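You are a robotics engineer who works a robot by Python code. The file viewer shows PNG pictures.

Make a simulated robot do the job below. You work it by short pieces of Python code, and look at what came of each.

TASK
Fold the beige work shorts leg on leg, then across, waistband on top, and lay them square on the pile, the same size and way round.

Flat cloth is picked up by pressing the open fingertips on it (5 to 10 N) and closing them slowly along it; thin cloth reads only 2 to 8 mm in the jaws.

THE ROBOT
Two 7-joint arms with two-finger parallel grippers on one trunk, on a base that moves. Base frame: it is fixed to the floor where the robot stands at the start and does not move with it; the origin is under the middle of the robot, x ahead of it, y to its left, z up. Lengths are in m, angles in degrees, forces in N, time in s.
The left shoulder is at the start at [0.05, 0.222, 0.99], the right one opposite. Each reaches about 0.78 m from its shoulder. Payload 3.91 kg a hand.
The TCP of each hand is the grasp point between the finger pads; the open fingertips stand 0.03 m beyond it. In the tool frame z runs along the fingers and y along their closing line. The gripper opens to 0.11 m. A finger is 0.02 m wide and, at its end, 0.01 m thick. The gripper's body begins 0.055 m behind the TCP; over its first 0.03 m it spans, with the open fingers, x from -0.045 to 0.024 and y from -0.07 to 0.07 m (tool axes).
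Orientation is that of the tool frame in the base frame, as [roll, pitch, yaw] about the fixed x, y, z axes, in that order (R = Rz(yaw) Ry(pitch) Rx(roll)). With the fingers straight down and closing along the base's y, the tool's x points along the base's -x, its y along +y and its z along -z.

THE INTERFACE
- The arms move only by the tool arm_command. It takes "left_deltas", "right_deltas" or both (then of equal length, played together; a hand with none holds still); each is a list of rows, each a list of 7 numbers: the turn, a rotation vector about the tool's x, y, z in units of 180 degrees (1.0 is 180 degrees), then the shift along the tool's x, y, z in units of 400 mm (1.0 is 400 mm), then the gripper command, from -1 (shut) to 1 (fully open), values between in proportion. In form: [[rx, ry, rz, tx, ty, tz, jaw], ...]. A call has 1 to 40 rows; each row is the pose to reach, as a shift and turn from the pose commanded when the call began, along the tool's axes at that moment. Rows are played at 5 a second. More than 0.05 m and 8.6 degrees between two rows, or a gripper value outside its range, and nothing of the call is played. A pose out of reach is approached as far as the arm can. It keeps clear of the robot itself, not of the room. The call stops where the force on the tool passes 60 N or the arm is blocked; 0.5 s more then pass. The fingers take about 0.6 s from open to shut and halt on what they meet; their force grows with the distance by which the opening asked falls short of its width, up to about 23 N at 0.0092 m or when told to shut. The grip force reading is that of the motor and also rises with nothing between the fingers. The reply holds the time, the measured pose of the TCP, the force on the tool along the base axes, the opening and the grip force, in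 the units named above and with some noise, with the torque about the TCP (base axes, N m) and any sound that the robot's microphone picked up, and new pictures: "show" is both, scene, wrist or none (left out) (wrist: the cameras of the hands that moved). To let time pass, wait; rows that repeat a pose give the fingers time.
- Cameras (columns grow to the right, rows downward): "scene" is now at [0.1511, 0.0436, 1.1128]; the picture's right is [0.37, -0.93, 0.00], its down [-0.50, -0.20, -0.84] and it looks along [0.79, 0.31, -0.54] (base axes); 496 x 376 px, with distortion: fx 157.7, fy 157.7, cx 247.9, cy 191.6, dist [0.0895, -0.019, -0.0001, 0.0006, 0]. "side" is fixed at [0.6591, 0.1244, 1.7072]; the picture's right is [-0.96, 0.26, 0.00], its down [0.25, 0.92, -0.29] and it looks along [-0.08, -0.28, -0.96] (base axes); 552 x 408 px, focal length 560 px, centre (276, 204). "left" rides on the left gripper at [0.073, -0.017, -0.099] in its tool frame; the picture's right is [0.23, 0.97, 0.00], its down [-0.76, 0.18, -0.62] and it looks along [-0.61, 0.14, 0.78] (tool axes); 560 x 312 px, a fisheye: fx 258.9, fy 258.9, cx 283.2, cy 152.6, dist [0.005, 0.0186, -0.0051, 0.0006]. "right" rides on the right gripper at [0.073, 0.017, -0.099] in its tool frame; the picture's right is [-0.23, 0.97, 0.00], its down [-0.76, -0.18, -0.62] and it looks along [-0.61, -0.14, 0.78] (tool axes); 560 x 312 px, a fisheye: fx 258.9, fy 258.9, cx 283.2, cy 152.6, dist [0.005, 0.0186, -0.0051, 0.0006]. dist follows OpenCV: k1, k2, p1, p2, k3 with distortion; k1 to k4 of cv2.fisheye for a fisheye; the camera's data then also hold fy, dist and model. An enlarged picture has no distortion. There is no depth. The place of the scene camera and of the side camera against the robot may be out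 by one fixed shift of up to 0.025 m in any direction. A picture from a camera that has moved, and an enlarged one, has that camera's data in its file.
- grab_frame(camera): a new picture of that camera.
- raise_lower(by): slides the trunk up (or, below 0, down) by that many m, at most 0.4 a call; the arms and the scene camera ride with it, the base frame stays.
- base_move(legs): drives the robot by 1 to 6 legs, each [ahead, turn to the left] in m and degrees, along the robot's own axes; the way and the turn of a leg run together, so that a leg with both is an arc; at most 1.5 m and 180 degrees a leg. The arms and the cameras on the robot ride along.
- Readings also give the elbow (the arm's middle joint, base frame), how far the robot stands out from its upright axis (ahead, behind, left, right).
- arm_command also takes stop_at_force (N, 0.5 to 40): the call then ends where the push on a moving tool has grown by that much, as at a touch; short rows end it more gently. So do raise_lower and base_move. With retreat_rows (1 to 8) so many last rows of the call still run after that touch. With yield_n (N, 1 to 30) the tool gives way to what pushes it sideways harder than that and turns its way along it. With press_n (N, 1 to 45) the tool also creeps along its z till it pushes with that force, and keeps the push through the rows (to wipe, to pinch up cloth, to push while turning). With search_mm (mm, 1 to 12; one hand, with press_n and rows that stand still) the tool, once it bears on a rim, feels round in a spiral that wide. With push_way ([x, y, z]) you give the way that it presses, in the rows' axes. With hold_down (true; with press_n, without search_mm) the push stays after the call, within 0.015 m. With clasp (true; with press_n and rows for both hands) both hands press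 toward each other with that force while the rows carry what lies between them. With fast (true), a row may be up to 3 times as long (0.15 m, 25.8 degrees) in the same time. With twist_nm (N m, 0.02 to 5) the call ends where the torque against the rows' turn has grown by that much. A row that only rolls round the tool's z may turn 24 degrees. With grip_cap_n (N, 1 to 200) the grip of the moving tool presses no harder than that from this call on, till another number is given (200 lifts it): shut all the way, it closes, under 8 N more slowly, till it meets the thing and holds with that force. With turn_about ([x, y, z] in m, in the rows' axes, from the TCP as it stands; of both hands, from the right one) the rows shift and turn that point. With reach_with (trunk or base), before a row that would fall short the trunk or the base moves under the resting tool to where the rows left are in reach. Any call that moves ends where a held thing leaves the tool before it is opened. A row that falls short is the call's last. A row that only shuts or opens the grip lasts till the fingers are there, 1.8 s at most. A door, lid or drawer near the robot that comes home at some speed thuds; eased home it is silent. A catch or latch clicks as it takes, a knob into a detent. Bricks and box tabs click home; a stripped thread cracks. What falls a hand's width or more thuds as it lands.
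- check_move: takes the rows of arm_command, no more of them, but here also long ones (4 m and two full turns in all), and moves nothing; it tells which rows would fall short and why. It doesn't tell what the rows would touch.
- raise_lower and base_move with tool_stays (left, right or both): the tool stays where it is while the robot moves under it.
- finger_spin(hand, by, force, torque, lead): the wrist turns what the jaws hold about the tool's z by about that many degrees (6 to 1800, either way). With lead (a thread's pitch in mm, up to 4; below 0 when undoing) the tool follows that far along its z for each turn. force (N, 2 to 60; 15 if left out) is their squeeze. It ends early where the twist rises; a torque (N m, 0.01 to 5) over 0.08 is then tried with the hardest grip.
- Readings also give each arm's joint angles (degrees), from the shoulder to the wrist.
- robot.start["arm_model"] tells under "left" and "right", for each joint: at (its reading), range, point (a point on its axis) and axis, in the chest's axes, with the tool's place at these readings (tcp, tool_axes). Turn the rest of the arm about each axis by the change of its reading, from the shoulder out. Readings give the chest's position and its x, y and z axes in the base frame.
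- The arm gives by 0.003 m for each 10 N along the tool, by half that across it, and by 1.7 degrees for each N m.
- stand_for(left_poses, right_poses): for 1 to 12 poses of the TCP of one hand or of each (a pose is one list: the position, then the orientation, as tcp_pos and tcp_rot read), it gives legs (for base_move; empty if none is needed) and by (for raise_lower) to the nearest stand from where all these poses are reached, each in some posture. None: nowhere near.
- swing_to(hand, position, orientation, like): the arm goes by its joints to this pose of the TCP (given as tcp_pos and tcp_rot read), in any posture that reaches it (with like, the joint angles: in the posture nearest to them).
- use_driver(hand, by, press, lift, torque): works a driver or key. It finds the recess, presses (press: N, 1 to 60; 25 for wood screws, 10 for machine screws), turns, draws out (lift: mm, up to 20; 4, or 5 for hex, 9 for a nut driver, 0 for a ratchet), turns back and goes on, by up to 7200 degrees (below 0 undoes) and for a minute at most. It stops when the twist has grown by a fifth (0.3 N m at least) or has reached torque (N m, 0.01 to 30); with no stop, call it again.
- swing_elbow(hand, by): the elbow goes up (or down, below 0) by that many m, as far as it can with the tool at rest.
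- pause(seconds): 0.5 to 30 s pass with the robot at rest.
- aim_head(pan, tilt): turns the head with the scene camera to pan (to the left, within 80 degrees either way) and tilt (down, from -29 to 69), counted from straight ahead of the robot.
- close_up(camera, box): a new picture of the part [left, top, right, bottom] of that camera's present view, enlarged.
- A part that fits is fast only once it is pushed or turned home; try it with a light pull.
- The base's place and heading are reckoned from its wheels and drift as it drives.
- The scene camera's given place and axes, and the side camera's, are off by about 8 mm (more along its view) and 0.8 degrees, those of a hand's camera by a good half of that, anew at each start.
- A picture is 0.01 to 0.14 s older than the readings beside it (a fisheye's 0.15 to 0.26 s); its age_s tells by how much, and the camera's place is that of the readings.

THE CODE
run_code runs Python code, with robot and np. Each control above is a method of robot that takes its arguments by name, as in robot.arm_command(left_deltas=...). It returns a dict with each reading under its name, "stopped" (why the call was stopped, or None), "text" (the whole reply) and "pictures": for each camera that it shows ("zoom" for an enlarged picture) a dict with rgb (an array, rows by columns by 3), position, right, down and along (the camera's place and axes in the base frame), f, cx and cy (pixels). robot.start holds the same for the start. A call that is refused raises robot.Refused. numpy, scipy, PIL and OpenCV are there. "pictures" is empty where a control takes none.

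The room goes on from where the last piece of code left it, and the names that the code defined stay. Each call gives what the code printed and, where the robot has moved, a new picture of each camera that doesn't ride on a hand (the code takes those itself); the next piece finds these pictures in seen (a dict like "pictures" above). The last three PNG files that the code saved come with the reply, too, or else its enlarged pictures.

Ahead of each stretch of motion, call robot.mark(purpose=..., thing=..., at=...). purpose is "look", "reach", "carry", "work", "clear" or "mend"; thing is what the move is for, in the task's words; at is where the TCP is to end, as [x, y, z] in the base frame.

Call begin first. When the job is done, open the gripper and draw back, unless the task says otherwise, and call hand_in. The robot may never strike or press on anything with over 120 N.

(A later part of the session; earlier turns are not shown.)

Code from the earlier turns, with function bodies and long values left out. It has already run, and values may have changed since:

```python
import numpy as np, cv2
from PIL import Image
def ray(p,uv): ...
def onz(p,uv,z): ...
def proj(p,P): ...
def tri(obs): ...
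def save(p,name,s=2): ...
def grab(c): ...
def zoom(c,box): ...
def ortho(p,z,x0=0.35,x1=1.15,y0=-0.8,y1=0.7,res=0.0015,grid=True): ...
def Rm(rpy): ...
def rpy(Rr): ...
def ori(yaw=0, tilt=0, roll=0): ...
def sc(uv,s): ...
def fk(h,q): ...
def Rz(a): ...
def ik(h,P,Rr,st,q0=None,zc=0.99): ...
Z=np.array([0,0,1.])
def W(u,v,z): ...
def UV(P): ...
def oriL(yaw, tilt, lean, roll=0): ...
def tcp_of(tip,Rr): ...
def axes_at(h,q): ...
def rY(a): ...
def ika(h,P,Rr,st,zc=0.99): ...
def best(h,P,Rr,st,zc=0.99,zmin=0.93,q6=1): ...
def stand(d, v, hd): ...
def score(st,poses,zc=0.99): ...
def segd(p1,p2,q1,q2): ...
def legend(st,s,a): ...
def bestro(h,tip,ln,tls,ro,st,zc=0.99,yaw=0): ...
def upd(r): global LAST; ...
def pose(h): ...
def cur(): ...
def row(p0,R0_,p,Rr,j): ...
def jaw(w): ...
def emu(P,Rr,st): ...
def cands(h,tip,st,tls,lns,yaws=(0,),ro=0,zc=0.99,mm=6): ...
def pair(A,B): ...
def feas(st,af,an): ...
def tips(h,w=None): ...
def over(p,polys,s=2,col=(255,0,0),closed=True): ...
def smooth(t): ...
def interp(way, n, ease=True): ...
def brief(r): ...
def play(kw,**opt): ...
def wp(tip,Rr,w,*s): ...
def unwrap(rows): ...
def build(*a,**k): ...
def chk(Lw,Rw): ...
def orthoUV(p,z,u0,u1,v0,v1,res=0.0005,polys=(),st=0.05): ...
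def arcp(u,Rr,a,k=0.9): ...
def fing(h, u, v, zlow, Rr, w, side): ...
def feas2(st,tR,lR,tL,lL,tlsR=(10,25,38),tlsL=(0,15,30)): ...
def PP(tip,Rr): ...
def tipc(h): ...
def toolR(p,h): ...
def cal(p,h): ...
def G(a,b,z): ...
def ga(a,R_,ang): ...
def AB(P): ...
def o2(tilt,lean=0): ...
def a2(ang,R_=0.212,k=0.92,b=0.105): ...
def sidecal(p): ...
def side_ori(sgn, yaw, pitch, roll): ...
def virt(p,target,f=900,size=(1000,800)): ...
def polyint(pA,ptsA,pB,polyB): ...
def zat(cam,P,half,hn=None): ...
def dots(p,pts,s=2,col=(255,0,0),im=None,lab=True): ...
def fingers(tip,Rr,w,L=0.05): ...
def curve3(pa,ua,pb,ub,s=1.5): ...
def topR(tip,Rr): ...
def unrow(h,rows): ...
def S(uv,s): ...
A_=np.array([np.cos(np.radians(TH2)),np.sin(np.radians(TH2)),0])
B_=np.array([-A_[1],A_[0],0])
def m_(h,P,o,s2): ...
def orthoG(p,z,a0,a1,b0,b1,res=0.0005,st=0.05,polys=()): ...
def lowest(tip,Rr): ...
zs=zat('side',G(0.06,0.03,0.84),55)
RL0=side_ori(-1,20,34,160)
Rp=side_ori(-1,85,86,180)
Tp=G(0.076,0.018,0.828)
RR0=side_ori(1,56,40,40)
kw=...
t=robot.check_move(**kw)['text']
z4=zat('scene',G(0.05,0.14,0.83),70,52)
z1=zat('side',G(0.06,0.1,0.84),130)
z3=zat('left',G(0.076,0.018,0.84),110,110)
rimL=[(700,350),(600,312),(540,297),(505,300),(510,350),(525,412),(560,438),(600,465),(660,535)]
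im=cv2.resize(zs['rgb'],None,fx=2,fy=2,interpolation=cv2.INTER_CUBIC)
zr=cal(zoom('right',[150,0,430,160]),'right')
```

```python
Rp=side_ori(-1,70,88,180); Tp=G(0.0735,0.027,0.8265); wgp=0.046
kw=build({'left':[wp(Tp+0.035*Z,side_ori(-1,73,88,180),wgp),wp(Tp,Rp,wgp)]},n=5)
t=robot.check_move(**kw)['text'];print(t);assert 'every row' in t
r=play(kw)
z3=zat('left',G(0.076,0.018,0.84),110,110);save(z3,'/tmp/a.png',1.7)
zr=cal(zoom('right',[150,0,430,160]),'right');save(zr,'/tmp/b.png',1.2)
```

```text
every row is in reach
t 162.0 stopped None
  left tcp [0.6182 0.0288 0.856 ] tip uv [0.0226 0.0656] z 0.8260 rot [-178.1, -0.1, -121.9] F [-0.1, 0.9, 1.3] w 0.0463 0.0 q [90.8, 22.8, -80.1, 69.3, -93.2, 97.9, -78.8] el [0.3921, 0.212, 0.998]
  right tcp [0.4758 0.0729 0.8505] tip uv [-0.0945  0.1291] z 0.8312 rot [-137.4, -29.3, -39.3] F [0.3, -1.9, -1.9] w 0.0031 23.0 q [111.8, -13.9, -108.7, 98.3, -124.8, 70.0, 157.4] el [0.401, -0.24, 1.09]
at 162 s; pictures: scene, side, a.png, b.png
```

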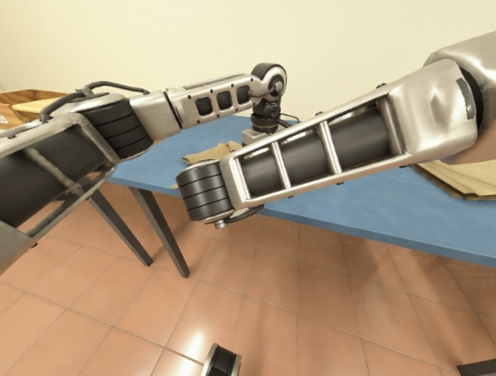

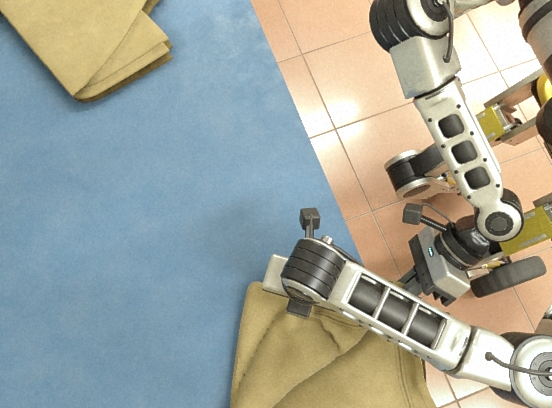

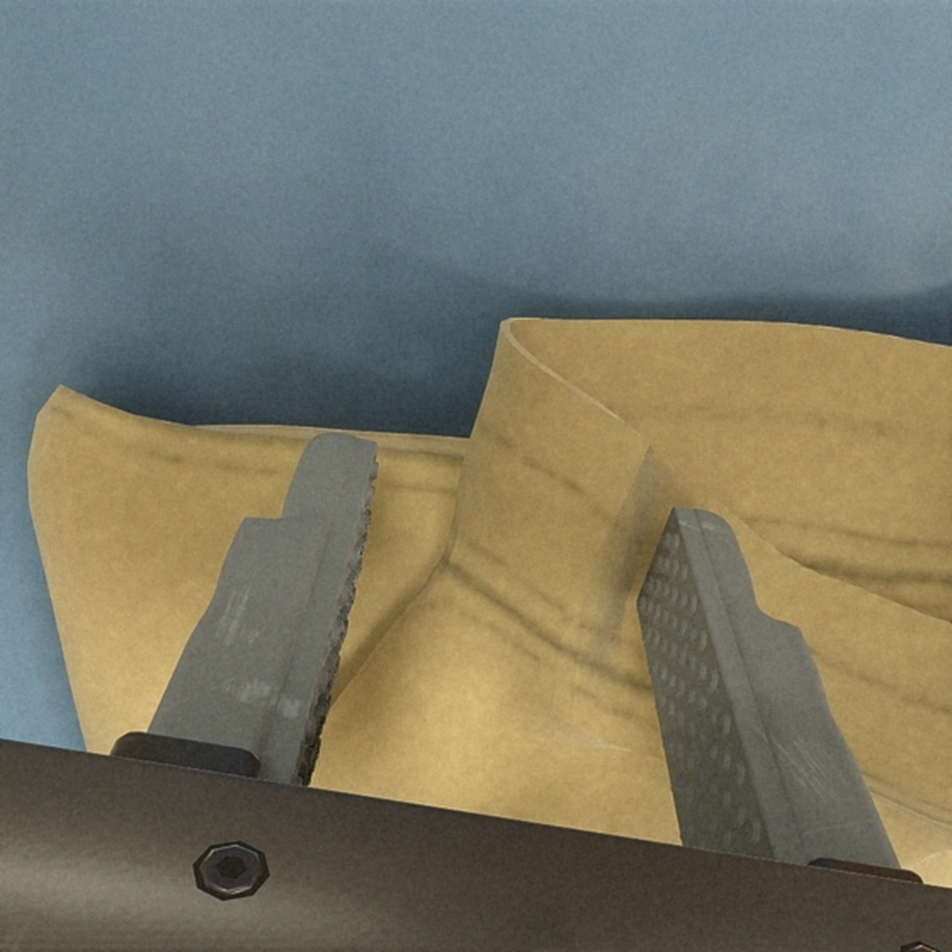

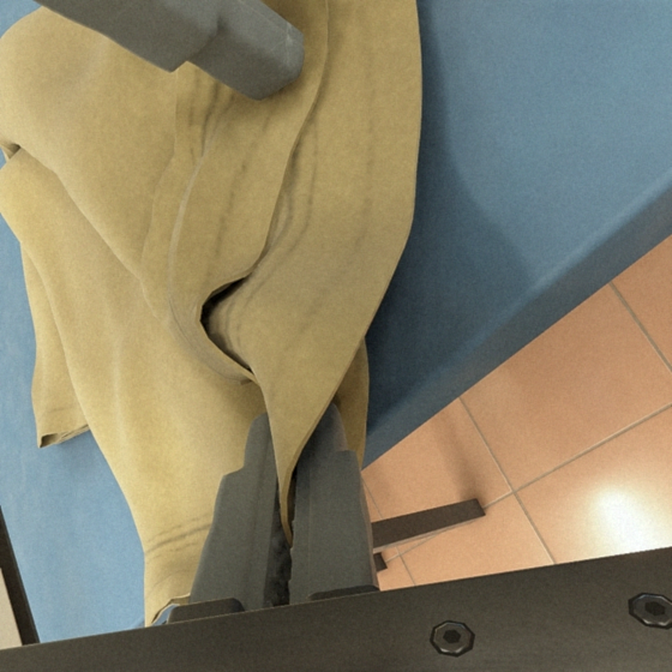

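```python
z3b=z3
# previous left zoom (pre-grasp) is gone from z3, so use the side zoom taken before
zsA=z1
for nm,ub,Pg in (('fold corner',(62,385),(0.146,0.002)),('crease kink',(195,425),(0.125,0.01))):
    for z in (0.81,0.82,0.83): print(nm,z,AB(onz(z3b,S(ub,1.7),z)[0]).round(4))
for nm,ub in (('seam top',(505,320)),('seam stitch',(450,565)),('crease at seam',(470,437))):
    for z in (0.815,0.825,0.835): print(nm,z,AB(onz(z3b,S(ub,1.7),z)[0]).round(4))
print([AB(t).round(4).tolist() for t in tips('left')])
zz=zat('left',G(0.076,0.025,0.825),50,50);save(zz,'/tmp/a.png',1.7)
```

```text
fold corner 0.81 [0.1453 0.0012]
fold corner 0.82 [ 0.1395 -0.0019]
fold corner 0.83 [ 0.1337 -0.0051]
crease kink 0.81 [0.1257 0.0103]
crease kink 0.82 [0.1213 0.0065]
crease kink 0.83 [0.1168 0.0027]
seam top 0.815 [ 0.0716 -0.0023]
seam top 0.825 [ 0.0708 -0.0053]
seam top 0.835 [ 0.0701 -0.0084]
seam stitch 0.815 [0.0868 0.0388]
seam stitch 0.825 [0.0849 0.0328]
seam stitch 0.835 [0.0831 0.0269]
crease at seam 0.815 [0.0796 0.0154]
crease at seam 0.825 [0.0782 0.0111]
crease at seam 0.835 [0.0769 0.0068]
[[[0.0992, 0.0281], [0.0923, 0.0093], [0.1017, 0.0059], [0.1086, 0.0246]], [[0.0558, 0.0441], [0.0489, 0.0253], [0.0395, 0.0288], [0.0464, 0.0475]]]
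at 162 s; pictures: a.png
```

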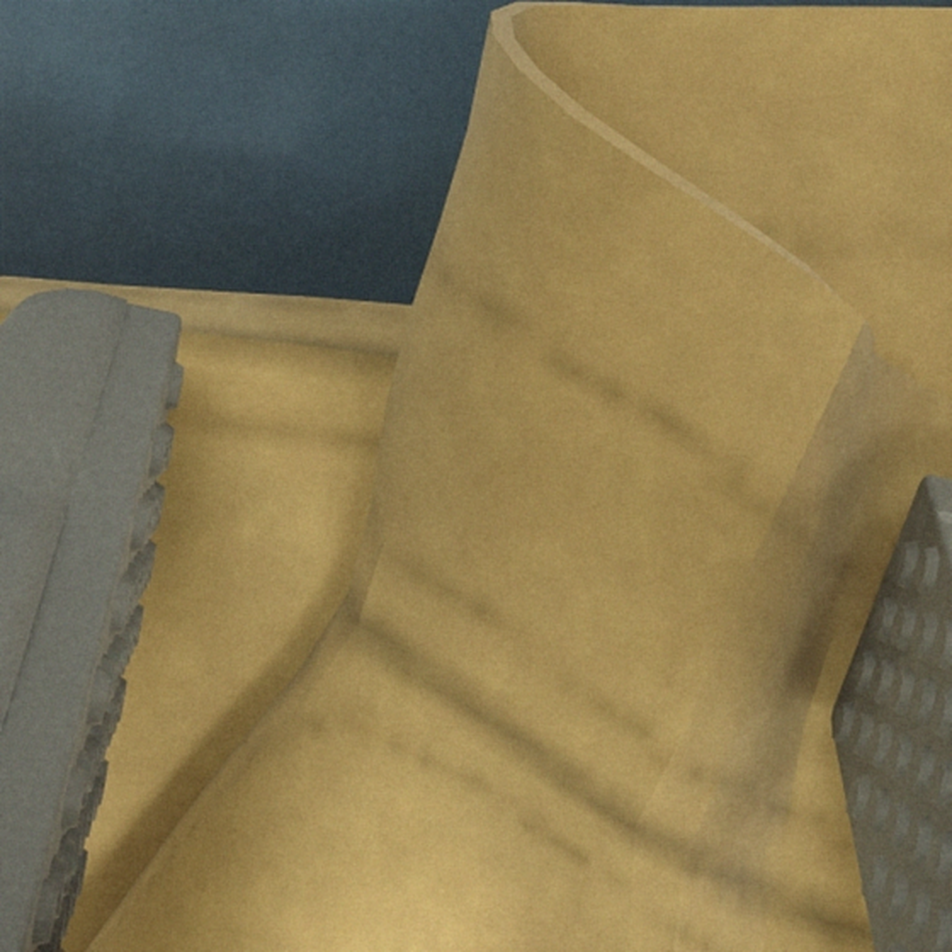

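```python
hdir=Rp[:,1]*np.sign(Rp[:,1]@A_)
T1=Tp-0.007*Z; T2=T1-0.008*hdir
p0,r0=pose('left')
rows=[row(p0,r0,tcp_of(T1,Rp),Rp,jaw(0.044)),row(p0,r0,tcp_of(T1-0.004*hdir,Rp),Rp,jaw(0.03)),row(p0,r0,tcp_of(T2,Rp),Rp,jaw(0.016)),row(p0,r0,tcp_of(T2,Rp),Rp,-1)]
r=play({'left_deltas':rows})
zz=zat('left',G(0.07,0.025,0.83),80,80);save(zz,'/tmp/a.png',1.5)
zr=cal(zoom('right',[150,0,430,160]),'right');save(zr,'/tmp/b.png',1.2)
```

```text
t 168.0 stopped None
  left tcp [0.6109 0.0332 0.8498] tip uv [0.0157 0.0705] z 0.8198 rot [-178.0, -0.1, -121.9] F [0.1, 1.0, 2.0] w 0.0083 6.7 q [90.0, 24.8, -80.2, 72.5, -93.4, 97.4, -77.5] el [0.388, 0.222, 0.994]
  right tcp [0.4758 0.073  0.8504] tip uv [-0.0945  0.1292] z 0.8311 rot [-137.4, -29.3, -39.3] F [0.3, -1.9, -1.9] w 0.0031 22.8 q [111.8, -13.9, -108.7, 98.3, -124.9, 70.0, 157.4] el [0.401, -0.24, 1.09]
at 168 s; pictures: scene, side, a.png, b.png
```

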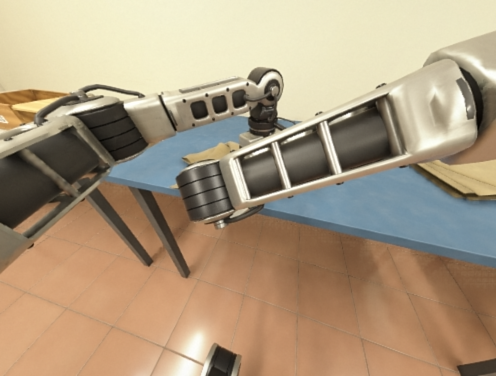

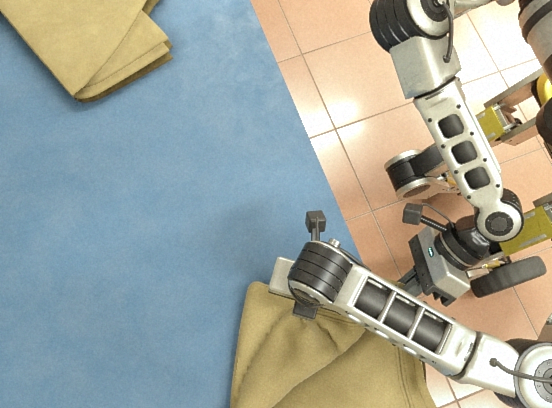

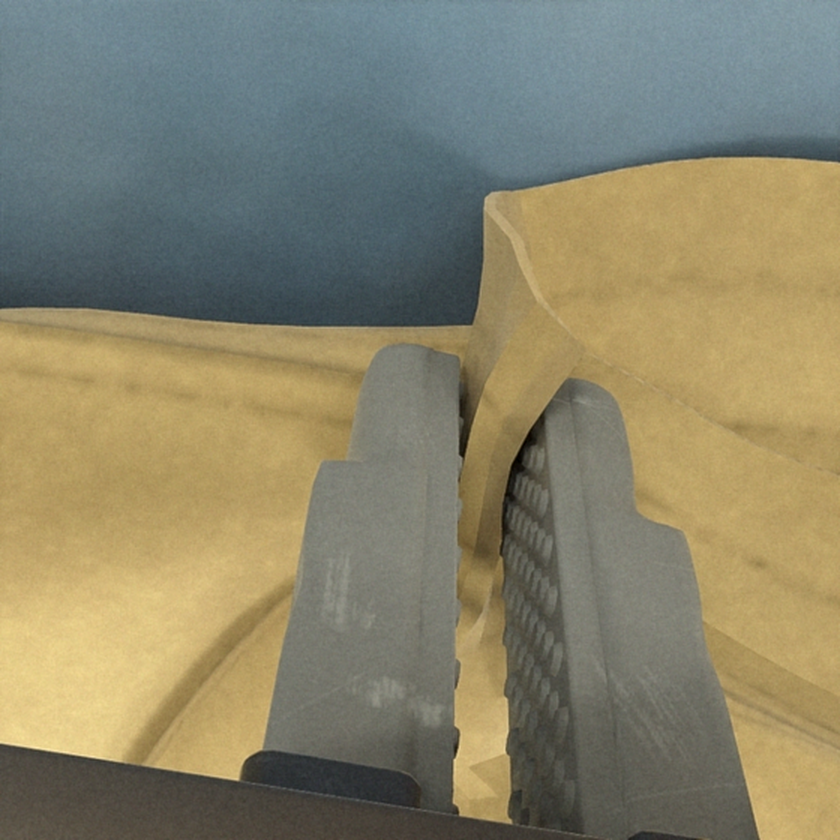

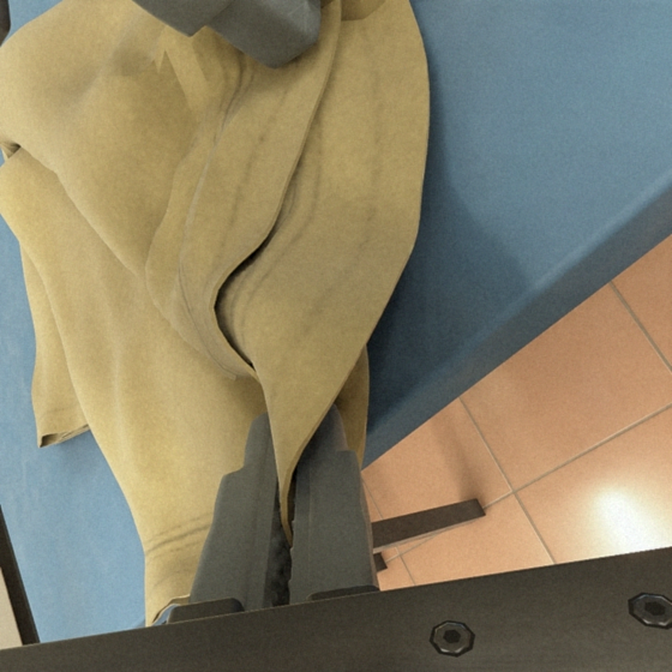

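```python
r=play({'left_deltas':[[0,0,0,0,0,0,-1]]},grip_cap_n=200)
print(r['text'][:600])
zz=zat('left',G(0.07,0.025,0.83),80,80);save(zz,'/tmp/a.png',1.5)
```

```text
t 168.3 stopped None
  left tcp [0.6109 0.0332 0.8498] tip uv [0.0157 0.0705] z 0.8198 rot [-178.0, -0.1, -121.9] F [0.1, 1.1, 2.1] w 0.0083 6.5 q [90.0, 24.8, -80.2, 72.5, -93.4, 97.4, -77.5] el [0.388, 0.222, 0.994]
  right tcp [0.4758 0.073  0.8504] tip uv [-0.0945  0.1292] z 0.8311 rot [-137.4, -29.3, -39.3] F [0.3, -1.9, -2.0] w 0.0031 23.0 q [111.8, -13.9, -108.7, 98.3, -124.9, 70.0, 157.4] el [0.401, -0.24, 1.09]
clock: 168.3
left_tcp_pos: [0.6109, 0.0332, 0.8498]
left_tcp_rot: [-178.0, -0.1, -121.9]
left_force: [0.1, 1.1, 2.1]
left_mean force: [0.25, 1.1, 2.02]
left_moment: [-0.2, -0.13, 0.03]
left_gripper_width: 0.0083
left_gripper_force: 6.5
left_joint angles: [90.0, 24.8, -80.2, 72.5, -93.4, 97.4, -77.5]
left_elbow: [0.388, 0.222, 0.994]
right_tcp_pos: [0.4758, 0.073, 0.8504]
right_tcp_rot: [-137.4, -29.3, -39.3]
right_force: [0.3, -1.9, -2.0]
right_mean force: [0.3, -1.91, -1.97]
right_moment: [0.25, -0.02, 0.24]
right_gripper_width: 0.0031
right_gripper_force: 23.0
right_joint angles: [111.8, -13
at 168 s; pictures: scene, side, a.png
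```

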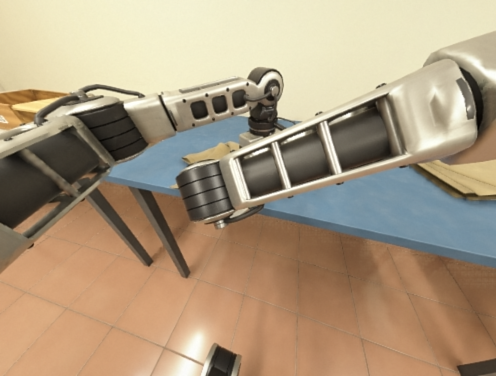

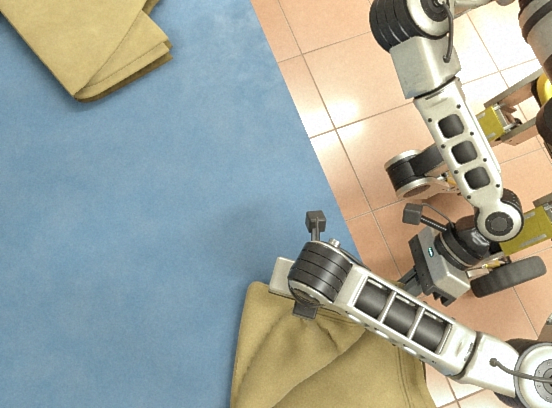

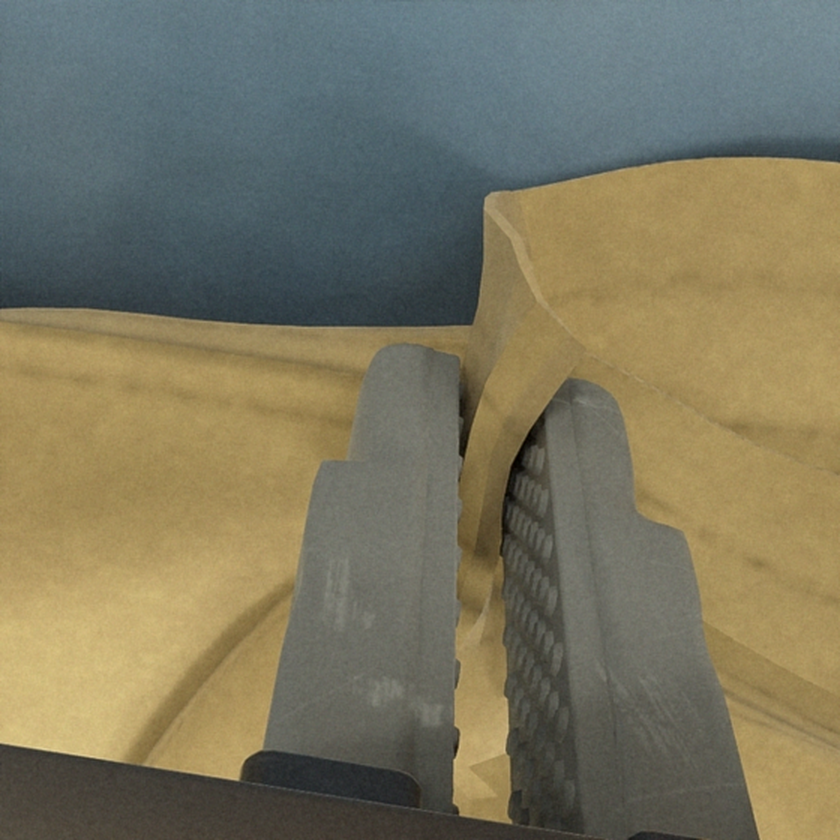

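```python
print(r['text'][600:])
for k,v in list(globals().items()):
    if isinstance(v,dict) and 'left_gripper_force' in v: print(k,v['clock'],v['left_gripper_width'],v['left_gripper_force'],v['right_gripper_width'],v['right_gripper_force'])
```

```text
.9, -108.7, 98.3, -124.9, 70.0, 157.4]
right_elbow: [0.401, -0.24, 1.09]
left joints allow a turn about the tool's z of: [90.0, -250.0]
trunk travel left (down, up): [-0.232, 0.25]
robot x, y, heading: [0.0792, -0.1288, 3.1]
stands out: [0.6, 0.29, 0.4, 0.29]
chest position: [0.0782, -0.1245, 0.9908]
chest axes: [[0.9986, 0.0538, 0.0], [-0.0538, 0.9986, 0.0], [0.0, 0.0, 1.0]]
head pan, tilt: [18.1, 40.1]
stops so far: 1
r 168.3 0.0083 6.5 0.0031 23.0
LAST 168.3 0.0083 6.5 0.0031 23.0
at 168 s; pictures: none, as the robot has not moved
```

```python
Cc=G(-0.056,0.056,0.825);ax=0.76*A_+0.65*B_;ax/=np.linalg.norm(ax);pp=np.cross(Z,ax)
t0=unrow('left',[[0]*7])[0][0];al=(t0-Cc)@ax;rad=-(t0-Cc)@pp;print(al,rad)
def arc(th,r_,al_=al): return Cc+al_*ax+r_*(-np.cos(np.radians(th))*pp+np.sin(np.radians(th))*Z)
Lw=[(arc(35,rad-0.002),side_ori(-1,60,84,178)),(arc(80,rad-0.003),side_ori(-1,42,72,175)),(arc(125,rad),side_ori(-1,24,56,172)),(arc(162,rad+0.006,al-0.002),side_ori(-1,10,42,170))]
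print([(AB(t).round(3).tolist(),round(t[2],3)) for t,_ in Lw],lowest(*Lw[-1]))
kw=build({'left':[wp(t,Rr,0) for t,Rr in Lw]},n=14)
t=robot.check_move(**kw)['text'];print(t);assert 'every row' in t
robot.mark(purpose='mend',thing='outer waistband corner of the beige work shorts',at=list(tcp_of(*Lw[-1])))
r=play(kw)
z4=zat('scene',G(0.05,0.14,0.83),70,52);save(z4,'/tmp/a.png',1.6)
z1=zat('side',G(0.06,0.1,0.84),130);Image.fromarray(orthoG(z1,0.82,-0.15,0.25,-0.08,0.26,res=0.0005)).save('/tmp/b.png')
z2=zat('right',G(0.02,0.1,0.83),150,150);save(z2,'/tmp/c.png',1.5)
```

```text
0.07554179221337727 0.09946390980109587
[([0.053, 0.044], np.float64(0.881)), ([0.012, 0.092], np.float64(0.92)), ([-0.036, 0.148], np.float64(0.906)), ([-0.065, 0.18], np.float64(0.858))] 0.857429348449491
every row is in reach
t 171.6 stopped None
  left tcp [0.5135 0.2278 0.8775] tip uv [-0.0683  0.2512] z 0.8573 rot [-132.8, -7.3, -174.8] F [-0.4, -0.1, 2.0] w 0.0042 22.6 q [70.9, 66.4, -59.7, 77.2, -52.5, 94.7, -160.1] el [0.233, 0.372, 0.956]
  right tcp [0.4759 0.0731 0.8504] tip uv [-0.0944  0.1293] z 0.8311 rot [-137.4, -29.3, -39.3] F [0.5, -0.7, -2.3] w 0.0032 22.9 q [111.8, -13.9, -108.7, 98.3, -124.9, 69.9, 157.4] el [0.401, -0.24, 1.09]
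at 172 s; pictures: scene, side, a.png, b.png, c.png
```

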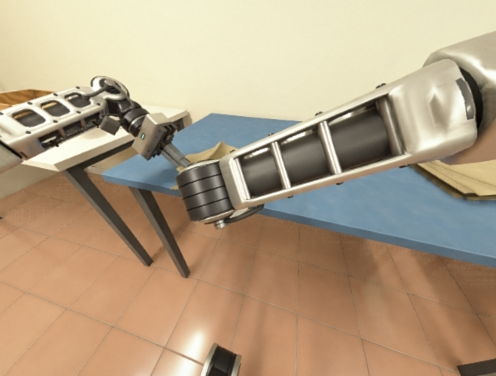

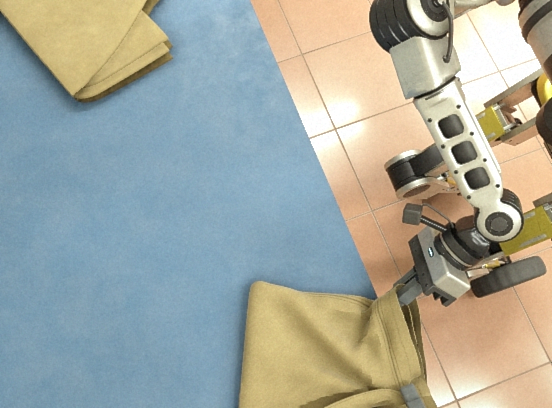

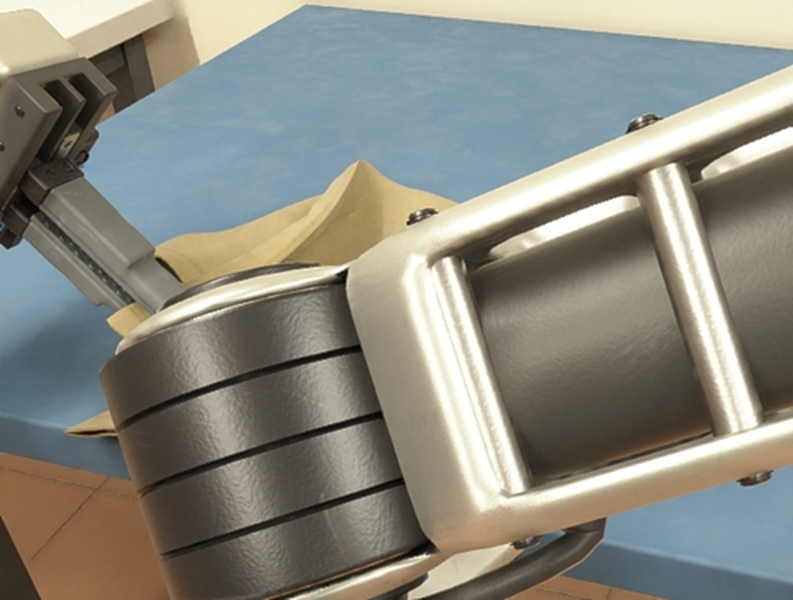

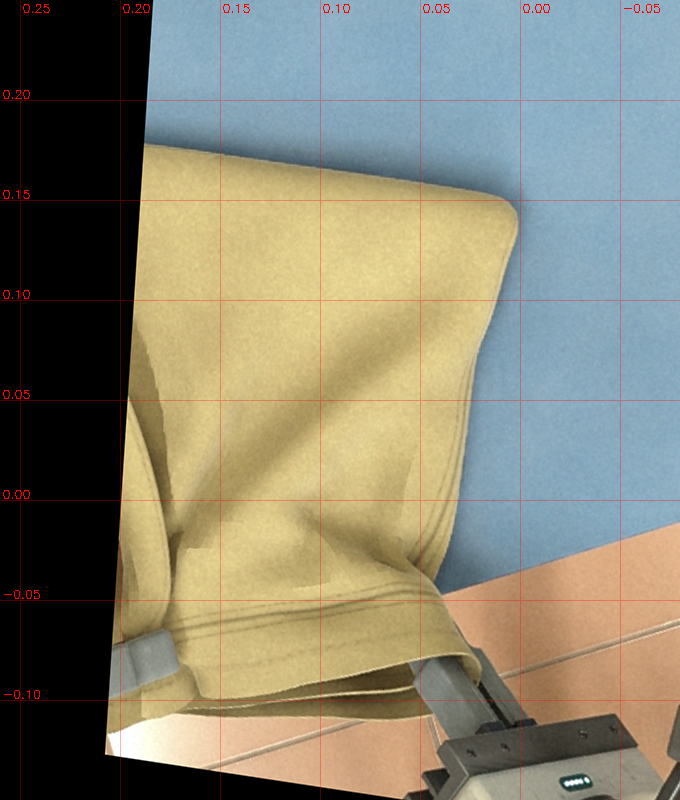

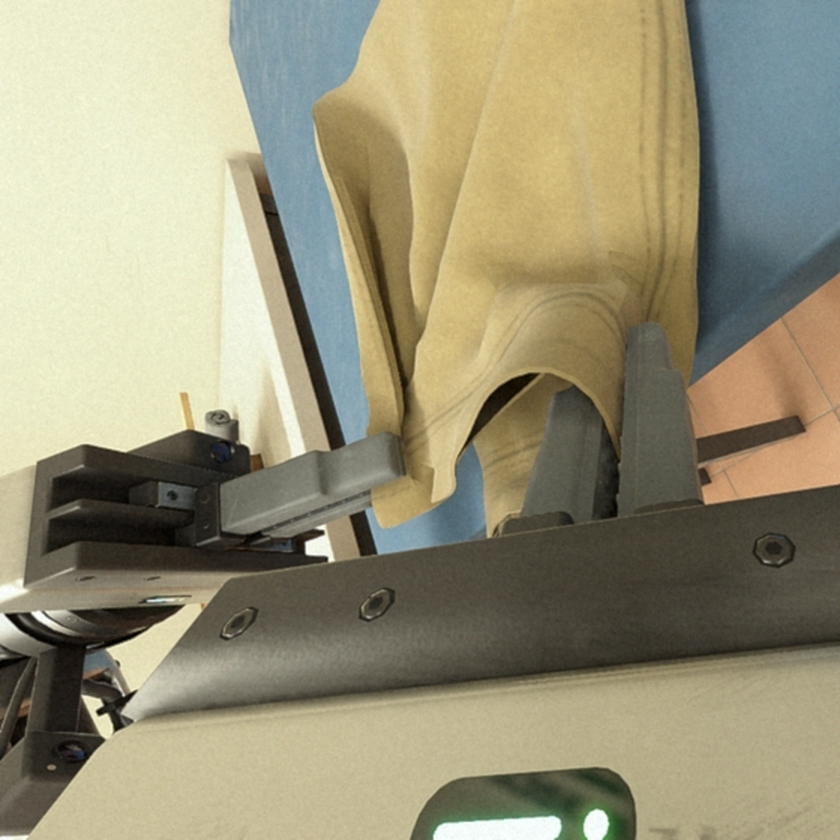

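```python
zl=cal(zoom('left',[60,0,460,312]),'left');save(zl,'/tmp/a.png',1.7)
z2=zat('right',G(0.0,0.2,0.85),75,75);save(z2,'/tmp/b.png',1.7)
z4=zat('scene',G(0.05,0.22,0.84),42,32);save(z4,'/tmp/c.png',2)
```

```text
at 172 s; pictures: a.png, b.png, c.png
```

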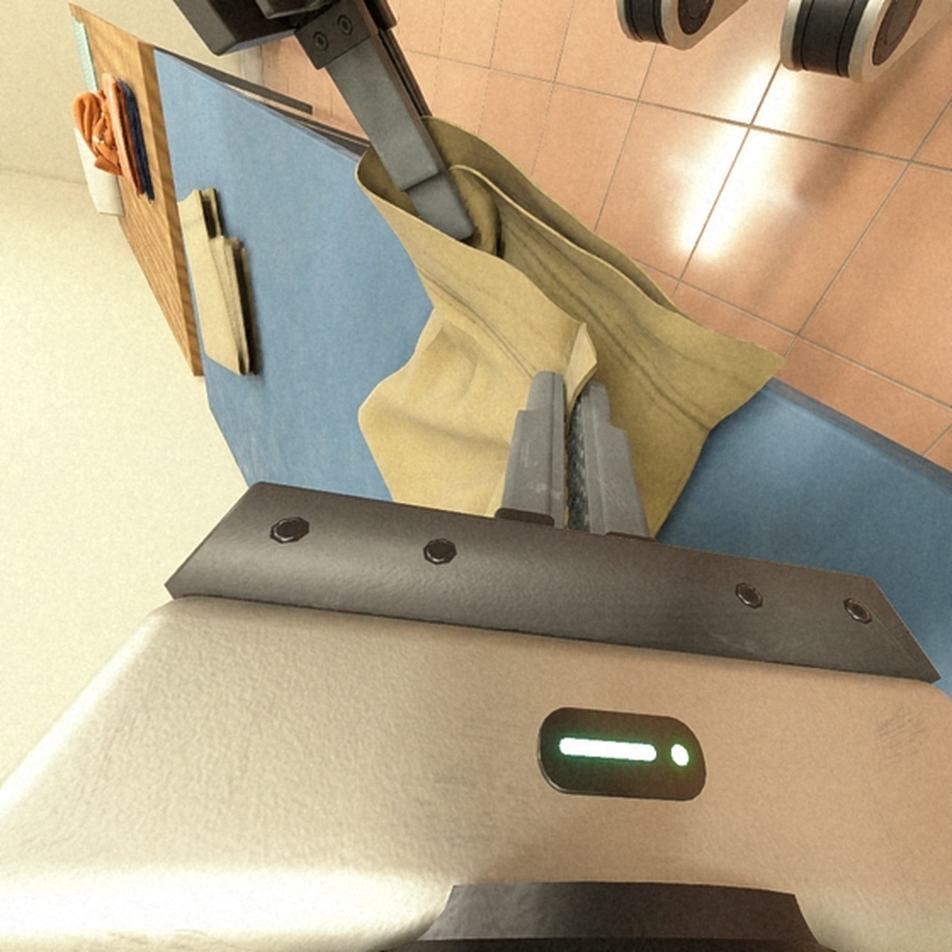

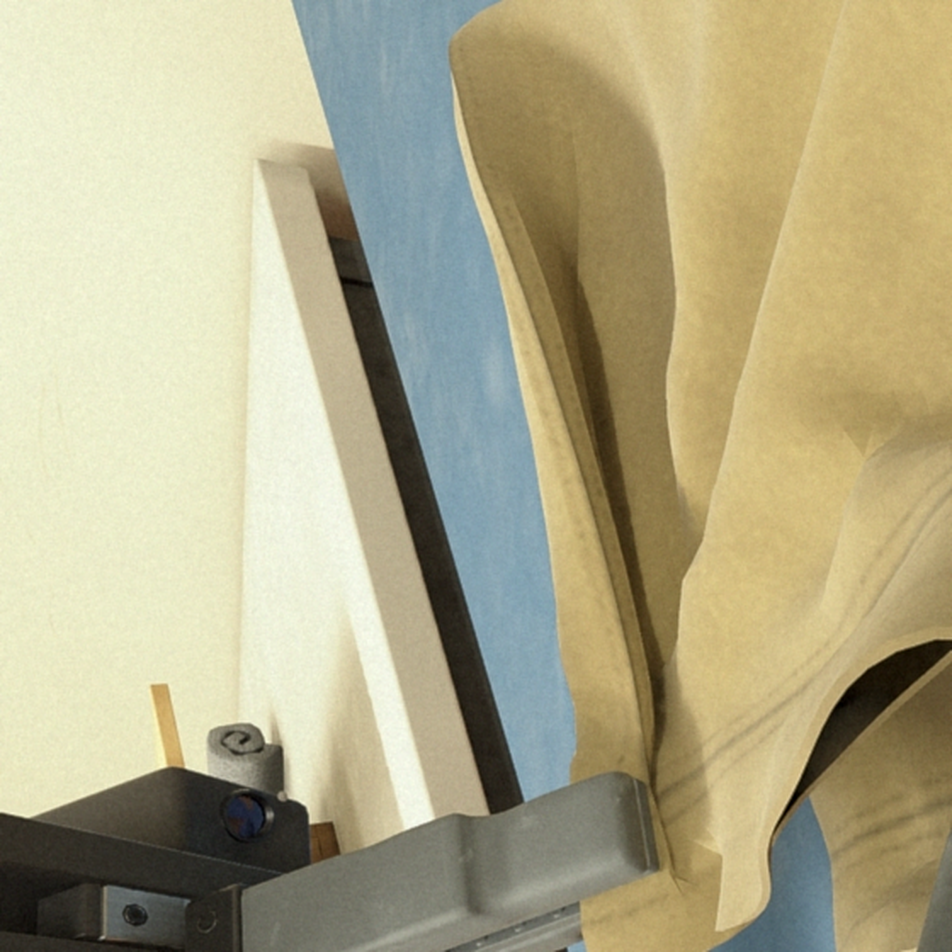

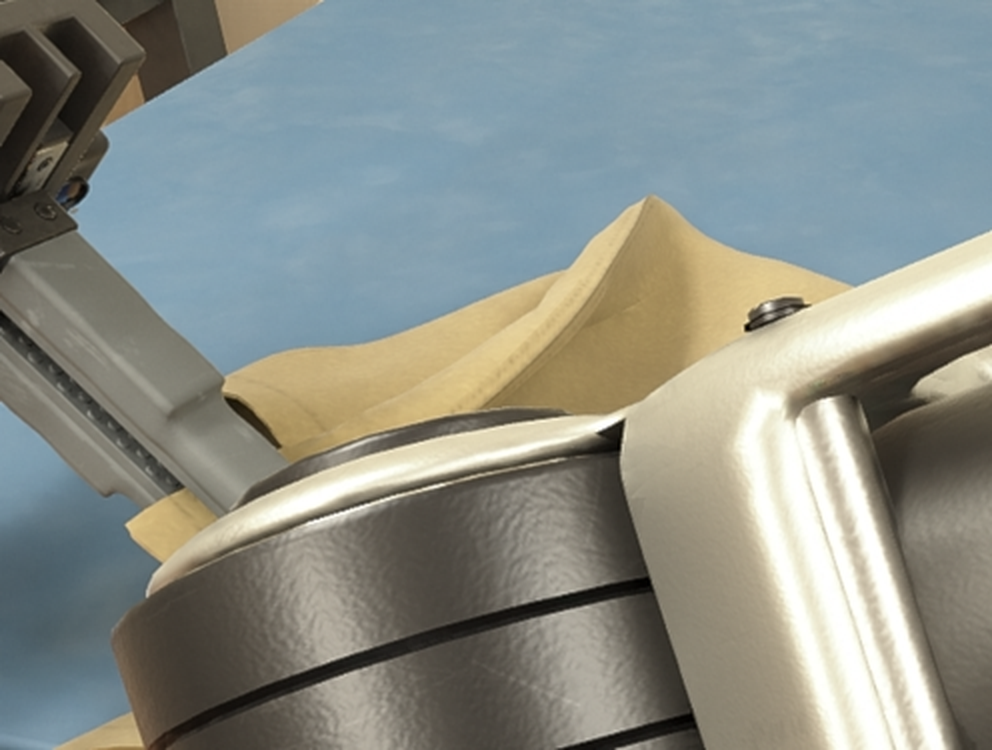

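```python
X,e=tri([(zl,S((785,360),1.7)),(zat('scene',G(0.05,0.14,0.83),70,52),S((65,434),1.6))]);print('inner corner',AB(X),X[2],e)
for z in (0.803,0.81): print(AB(onz(zl,S((785,360),1.7),z)[0]),AB(onz(zl,S((708,432),1.7),z)[0]))
X,e=tri([(z2,S((452,45),1.7)),(z4,S((650,197),2))]);print('peak',AB(X),X[2],e)
for h in('left','right'):
    t,Rr=unrow(h,[[0]*7])[0];print(h,AB(t),t[2])
```

```text
inner corner [-0.11712361  0.21343011] 0.8135367453546662 [0.0005, 0.0005]
[-0.11455644  0.21126707] [-0.07579435  0.21213273]
[-0.11594989  0.21260848] [-0.07885635  0.21343687]
peak [0.16432677 0.26075876] 0.8410435321278622 [0.0041, 0.0041]
left [-0.06582526  0.17891263] 0.8572819783871064
right [-0.0562086   0.05460492] 0.8311421704638827
at 172 s; pictures: 453_zoom.png
```

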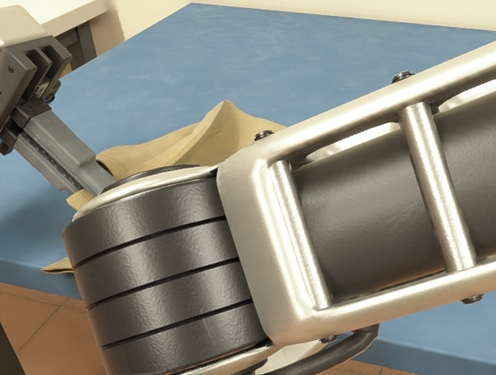

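```python
RL1=side_ori(-1,8,38,172)
Lw=[(G(-0.069,0.187,0.845),side_ori(-1,9,40,171)),(G(-0.074,0.205,0.834),RL1)]
print(lowest(*Lw[-1]))
kw=build({'left':[wp(t,Rr,0) for t,Rr in Lw]},n=4,ease=False)
t=robot.check_move(**kw)['text'];print(t);assert 'every row' in t
robot.mark(purpose='mend',thing='outer waistband corner of the beige work shorts',at=list(tcp_of(*Lw[-1])))
r=play(kw,grip_cap_n=3,stop_at_force=10)
zl=cal(zoom('left',[150,0,400,250]),'left');save(zl,'/tmp/a.png',1.5)
z2=zat('right',G(0.0,0.17,0.84),110,110);save(z2,'/tmp/b.png',1.5)
z1=zat('side',G(0.06,0.1,0.84),130);Image.fromarray(orthoG(z1,0.82,-0.15,0.25,-0.08,0.26,res=0.0005)).save('/tmp/c.png')
```

```text
0.8267721477965411
every row is in reach
t 174.0 stopped None
  left tcp [0.5115 0.2571 0.8526] tip uv [-0.0687  0.2792] z 0.8341 rot [-128.3, -6.2, -178.4] F [-1.1, 0.2, 0.6] w 0.0022 20.8 q [67.1, 65.3, -59.1, 68.2, -50.1, 98.6, -171.8] el [0.235, 0.37, 0.946]
  right tcp [0.4757 0.0731 0.8503] tip uv [-0.0945  0.1292] z 0.8310 rot [-137.4, -29.3, -39.6] F [0.3, -0.9, -2.4] w 0.0032 22.8 q [111.7, -14.0, -108.7, 98.2, -124.8, 70.2, 157.6] el [0.401, -0.239, 1.09]
at 174 s; pictures: scene, side, a.png, b.png, c.png
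```

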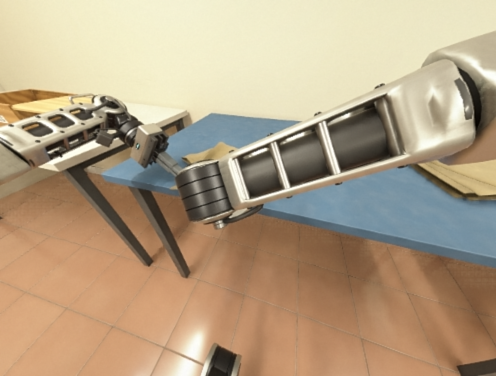

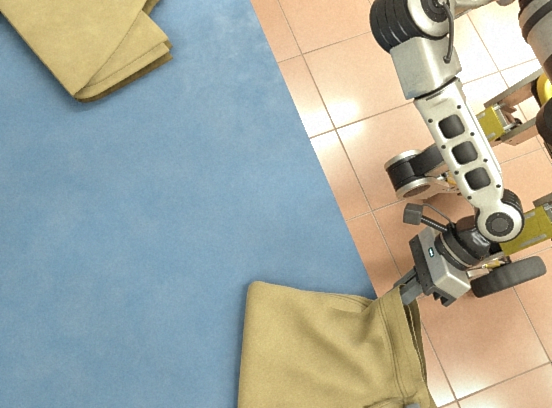

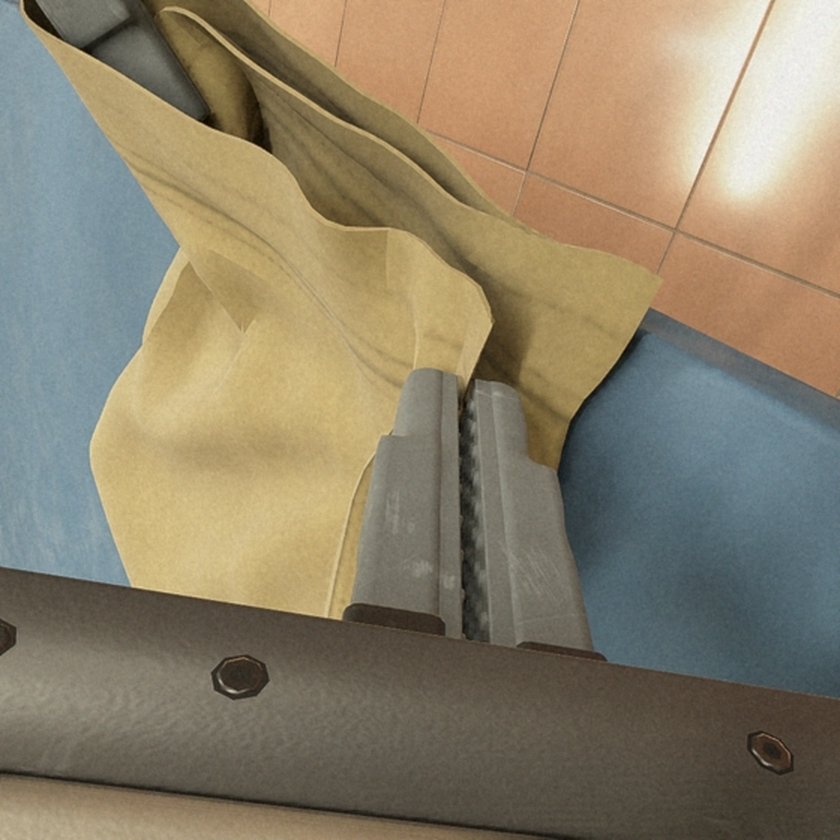

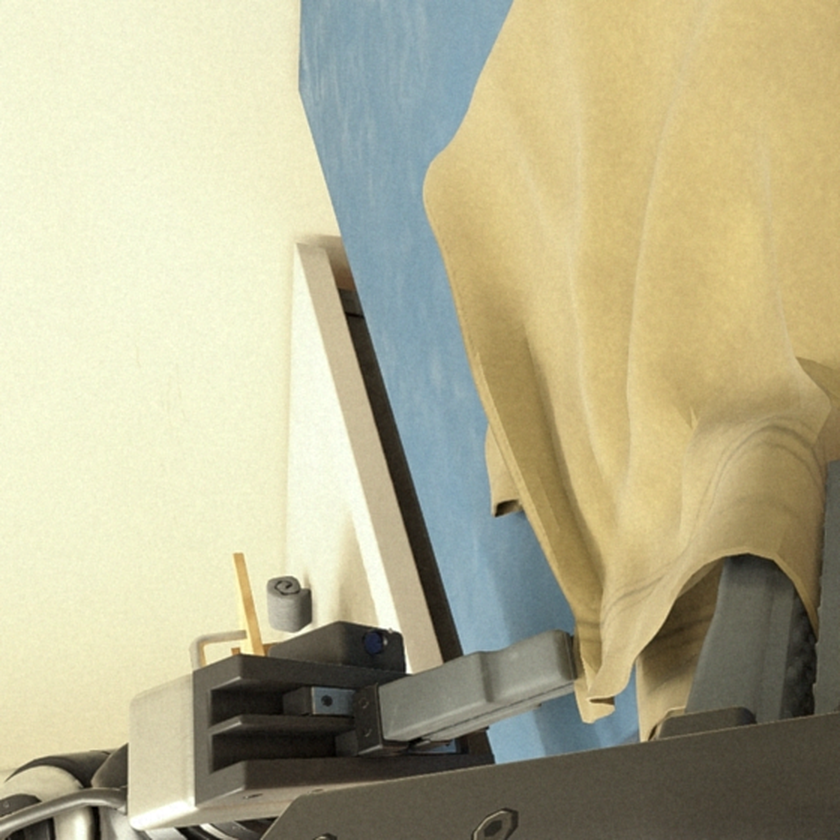

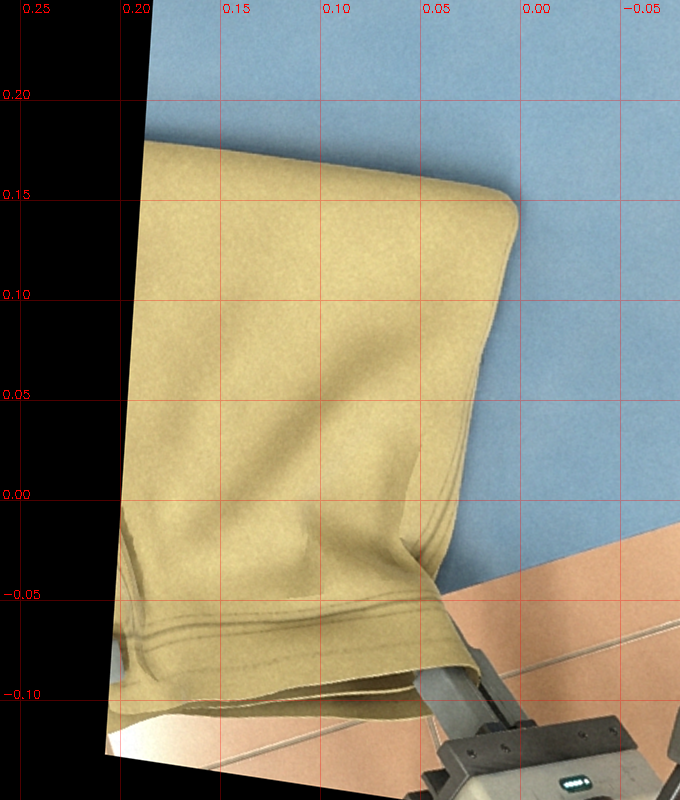

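```python
RL1=side_ori(-1,12,36,170)
kw=build({'left':[wp(G(-0.077,0.221,0.829),RL1,0)]},n=2,ease=False)
print(lowest(G(-0.077,0.221,0.829),RL1))
t=robot.check_move(**kw)['text'];print(t);assert 'every row' in t
r=play(kw,grip_cap_n=200)
zl=cal(zoom('left',[150,0,400,250]),'left');save(zl,'/tmp/a.png',1.5)
z2=zat('right',G(0.0,0.17,0.84),110,110);save(z2,'/tmp/b.png',1.5)
pr=cal(grab('right'),'right');save(pr,'/tmp/c.png',2)
```

```text
0.816869117153459
every row is in reach
t 175.3 stopped None
  left tcp [0.5113 0.2697 0.8459] tip uv [-0.0667  0.2908] z 0.8286 rot [-125.7, -8.2, -174.5] F [-1.1, -7.3, 2.8] w 0.0022 23.1 q [65.0, 66.3, -58.7, 65.9, -47.4, 97.6, -171.2] el [0.228, 0.372, 0.943]
  right tcp [0.4748 0.0756 0.8501] tip uv [-0.0953  0.1321] z 0.8308 rot [-137.3, -29.1, -39.0] F [0.1, 5.1, -4.0] w 0.0034 23.5 q [111.6, -14.1, -108.6, 98.0, -124.9, 69.7, 157.3] el [0.401, -0.239, 1.09]
at 175 s; pictures: scene, side, a.png, b.png, c.png
```

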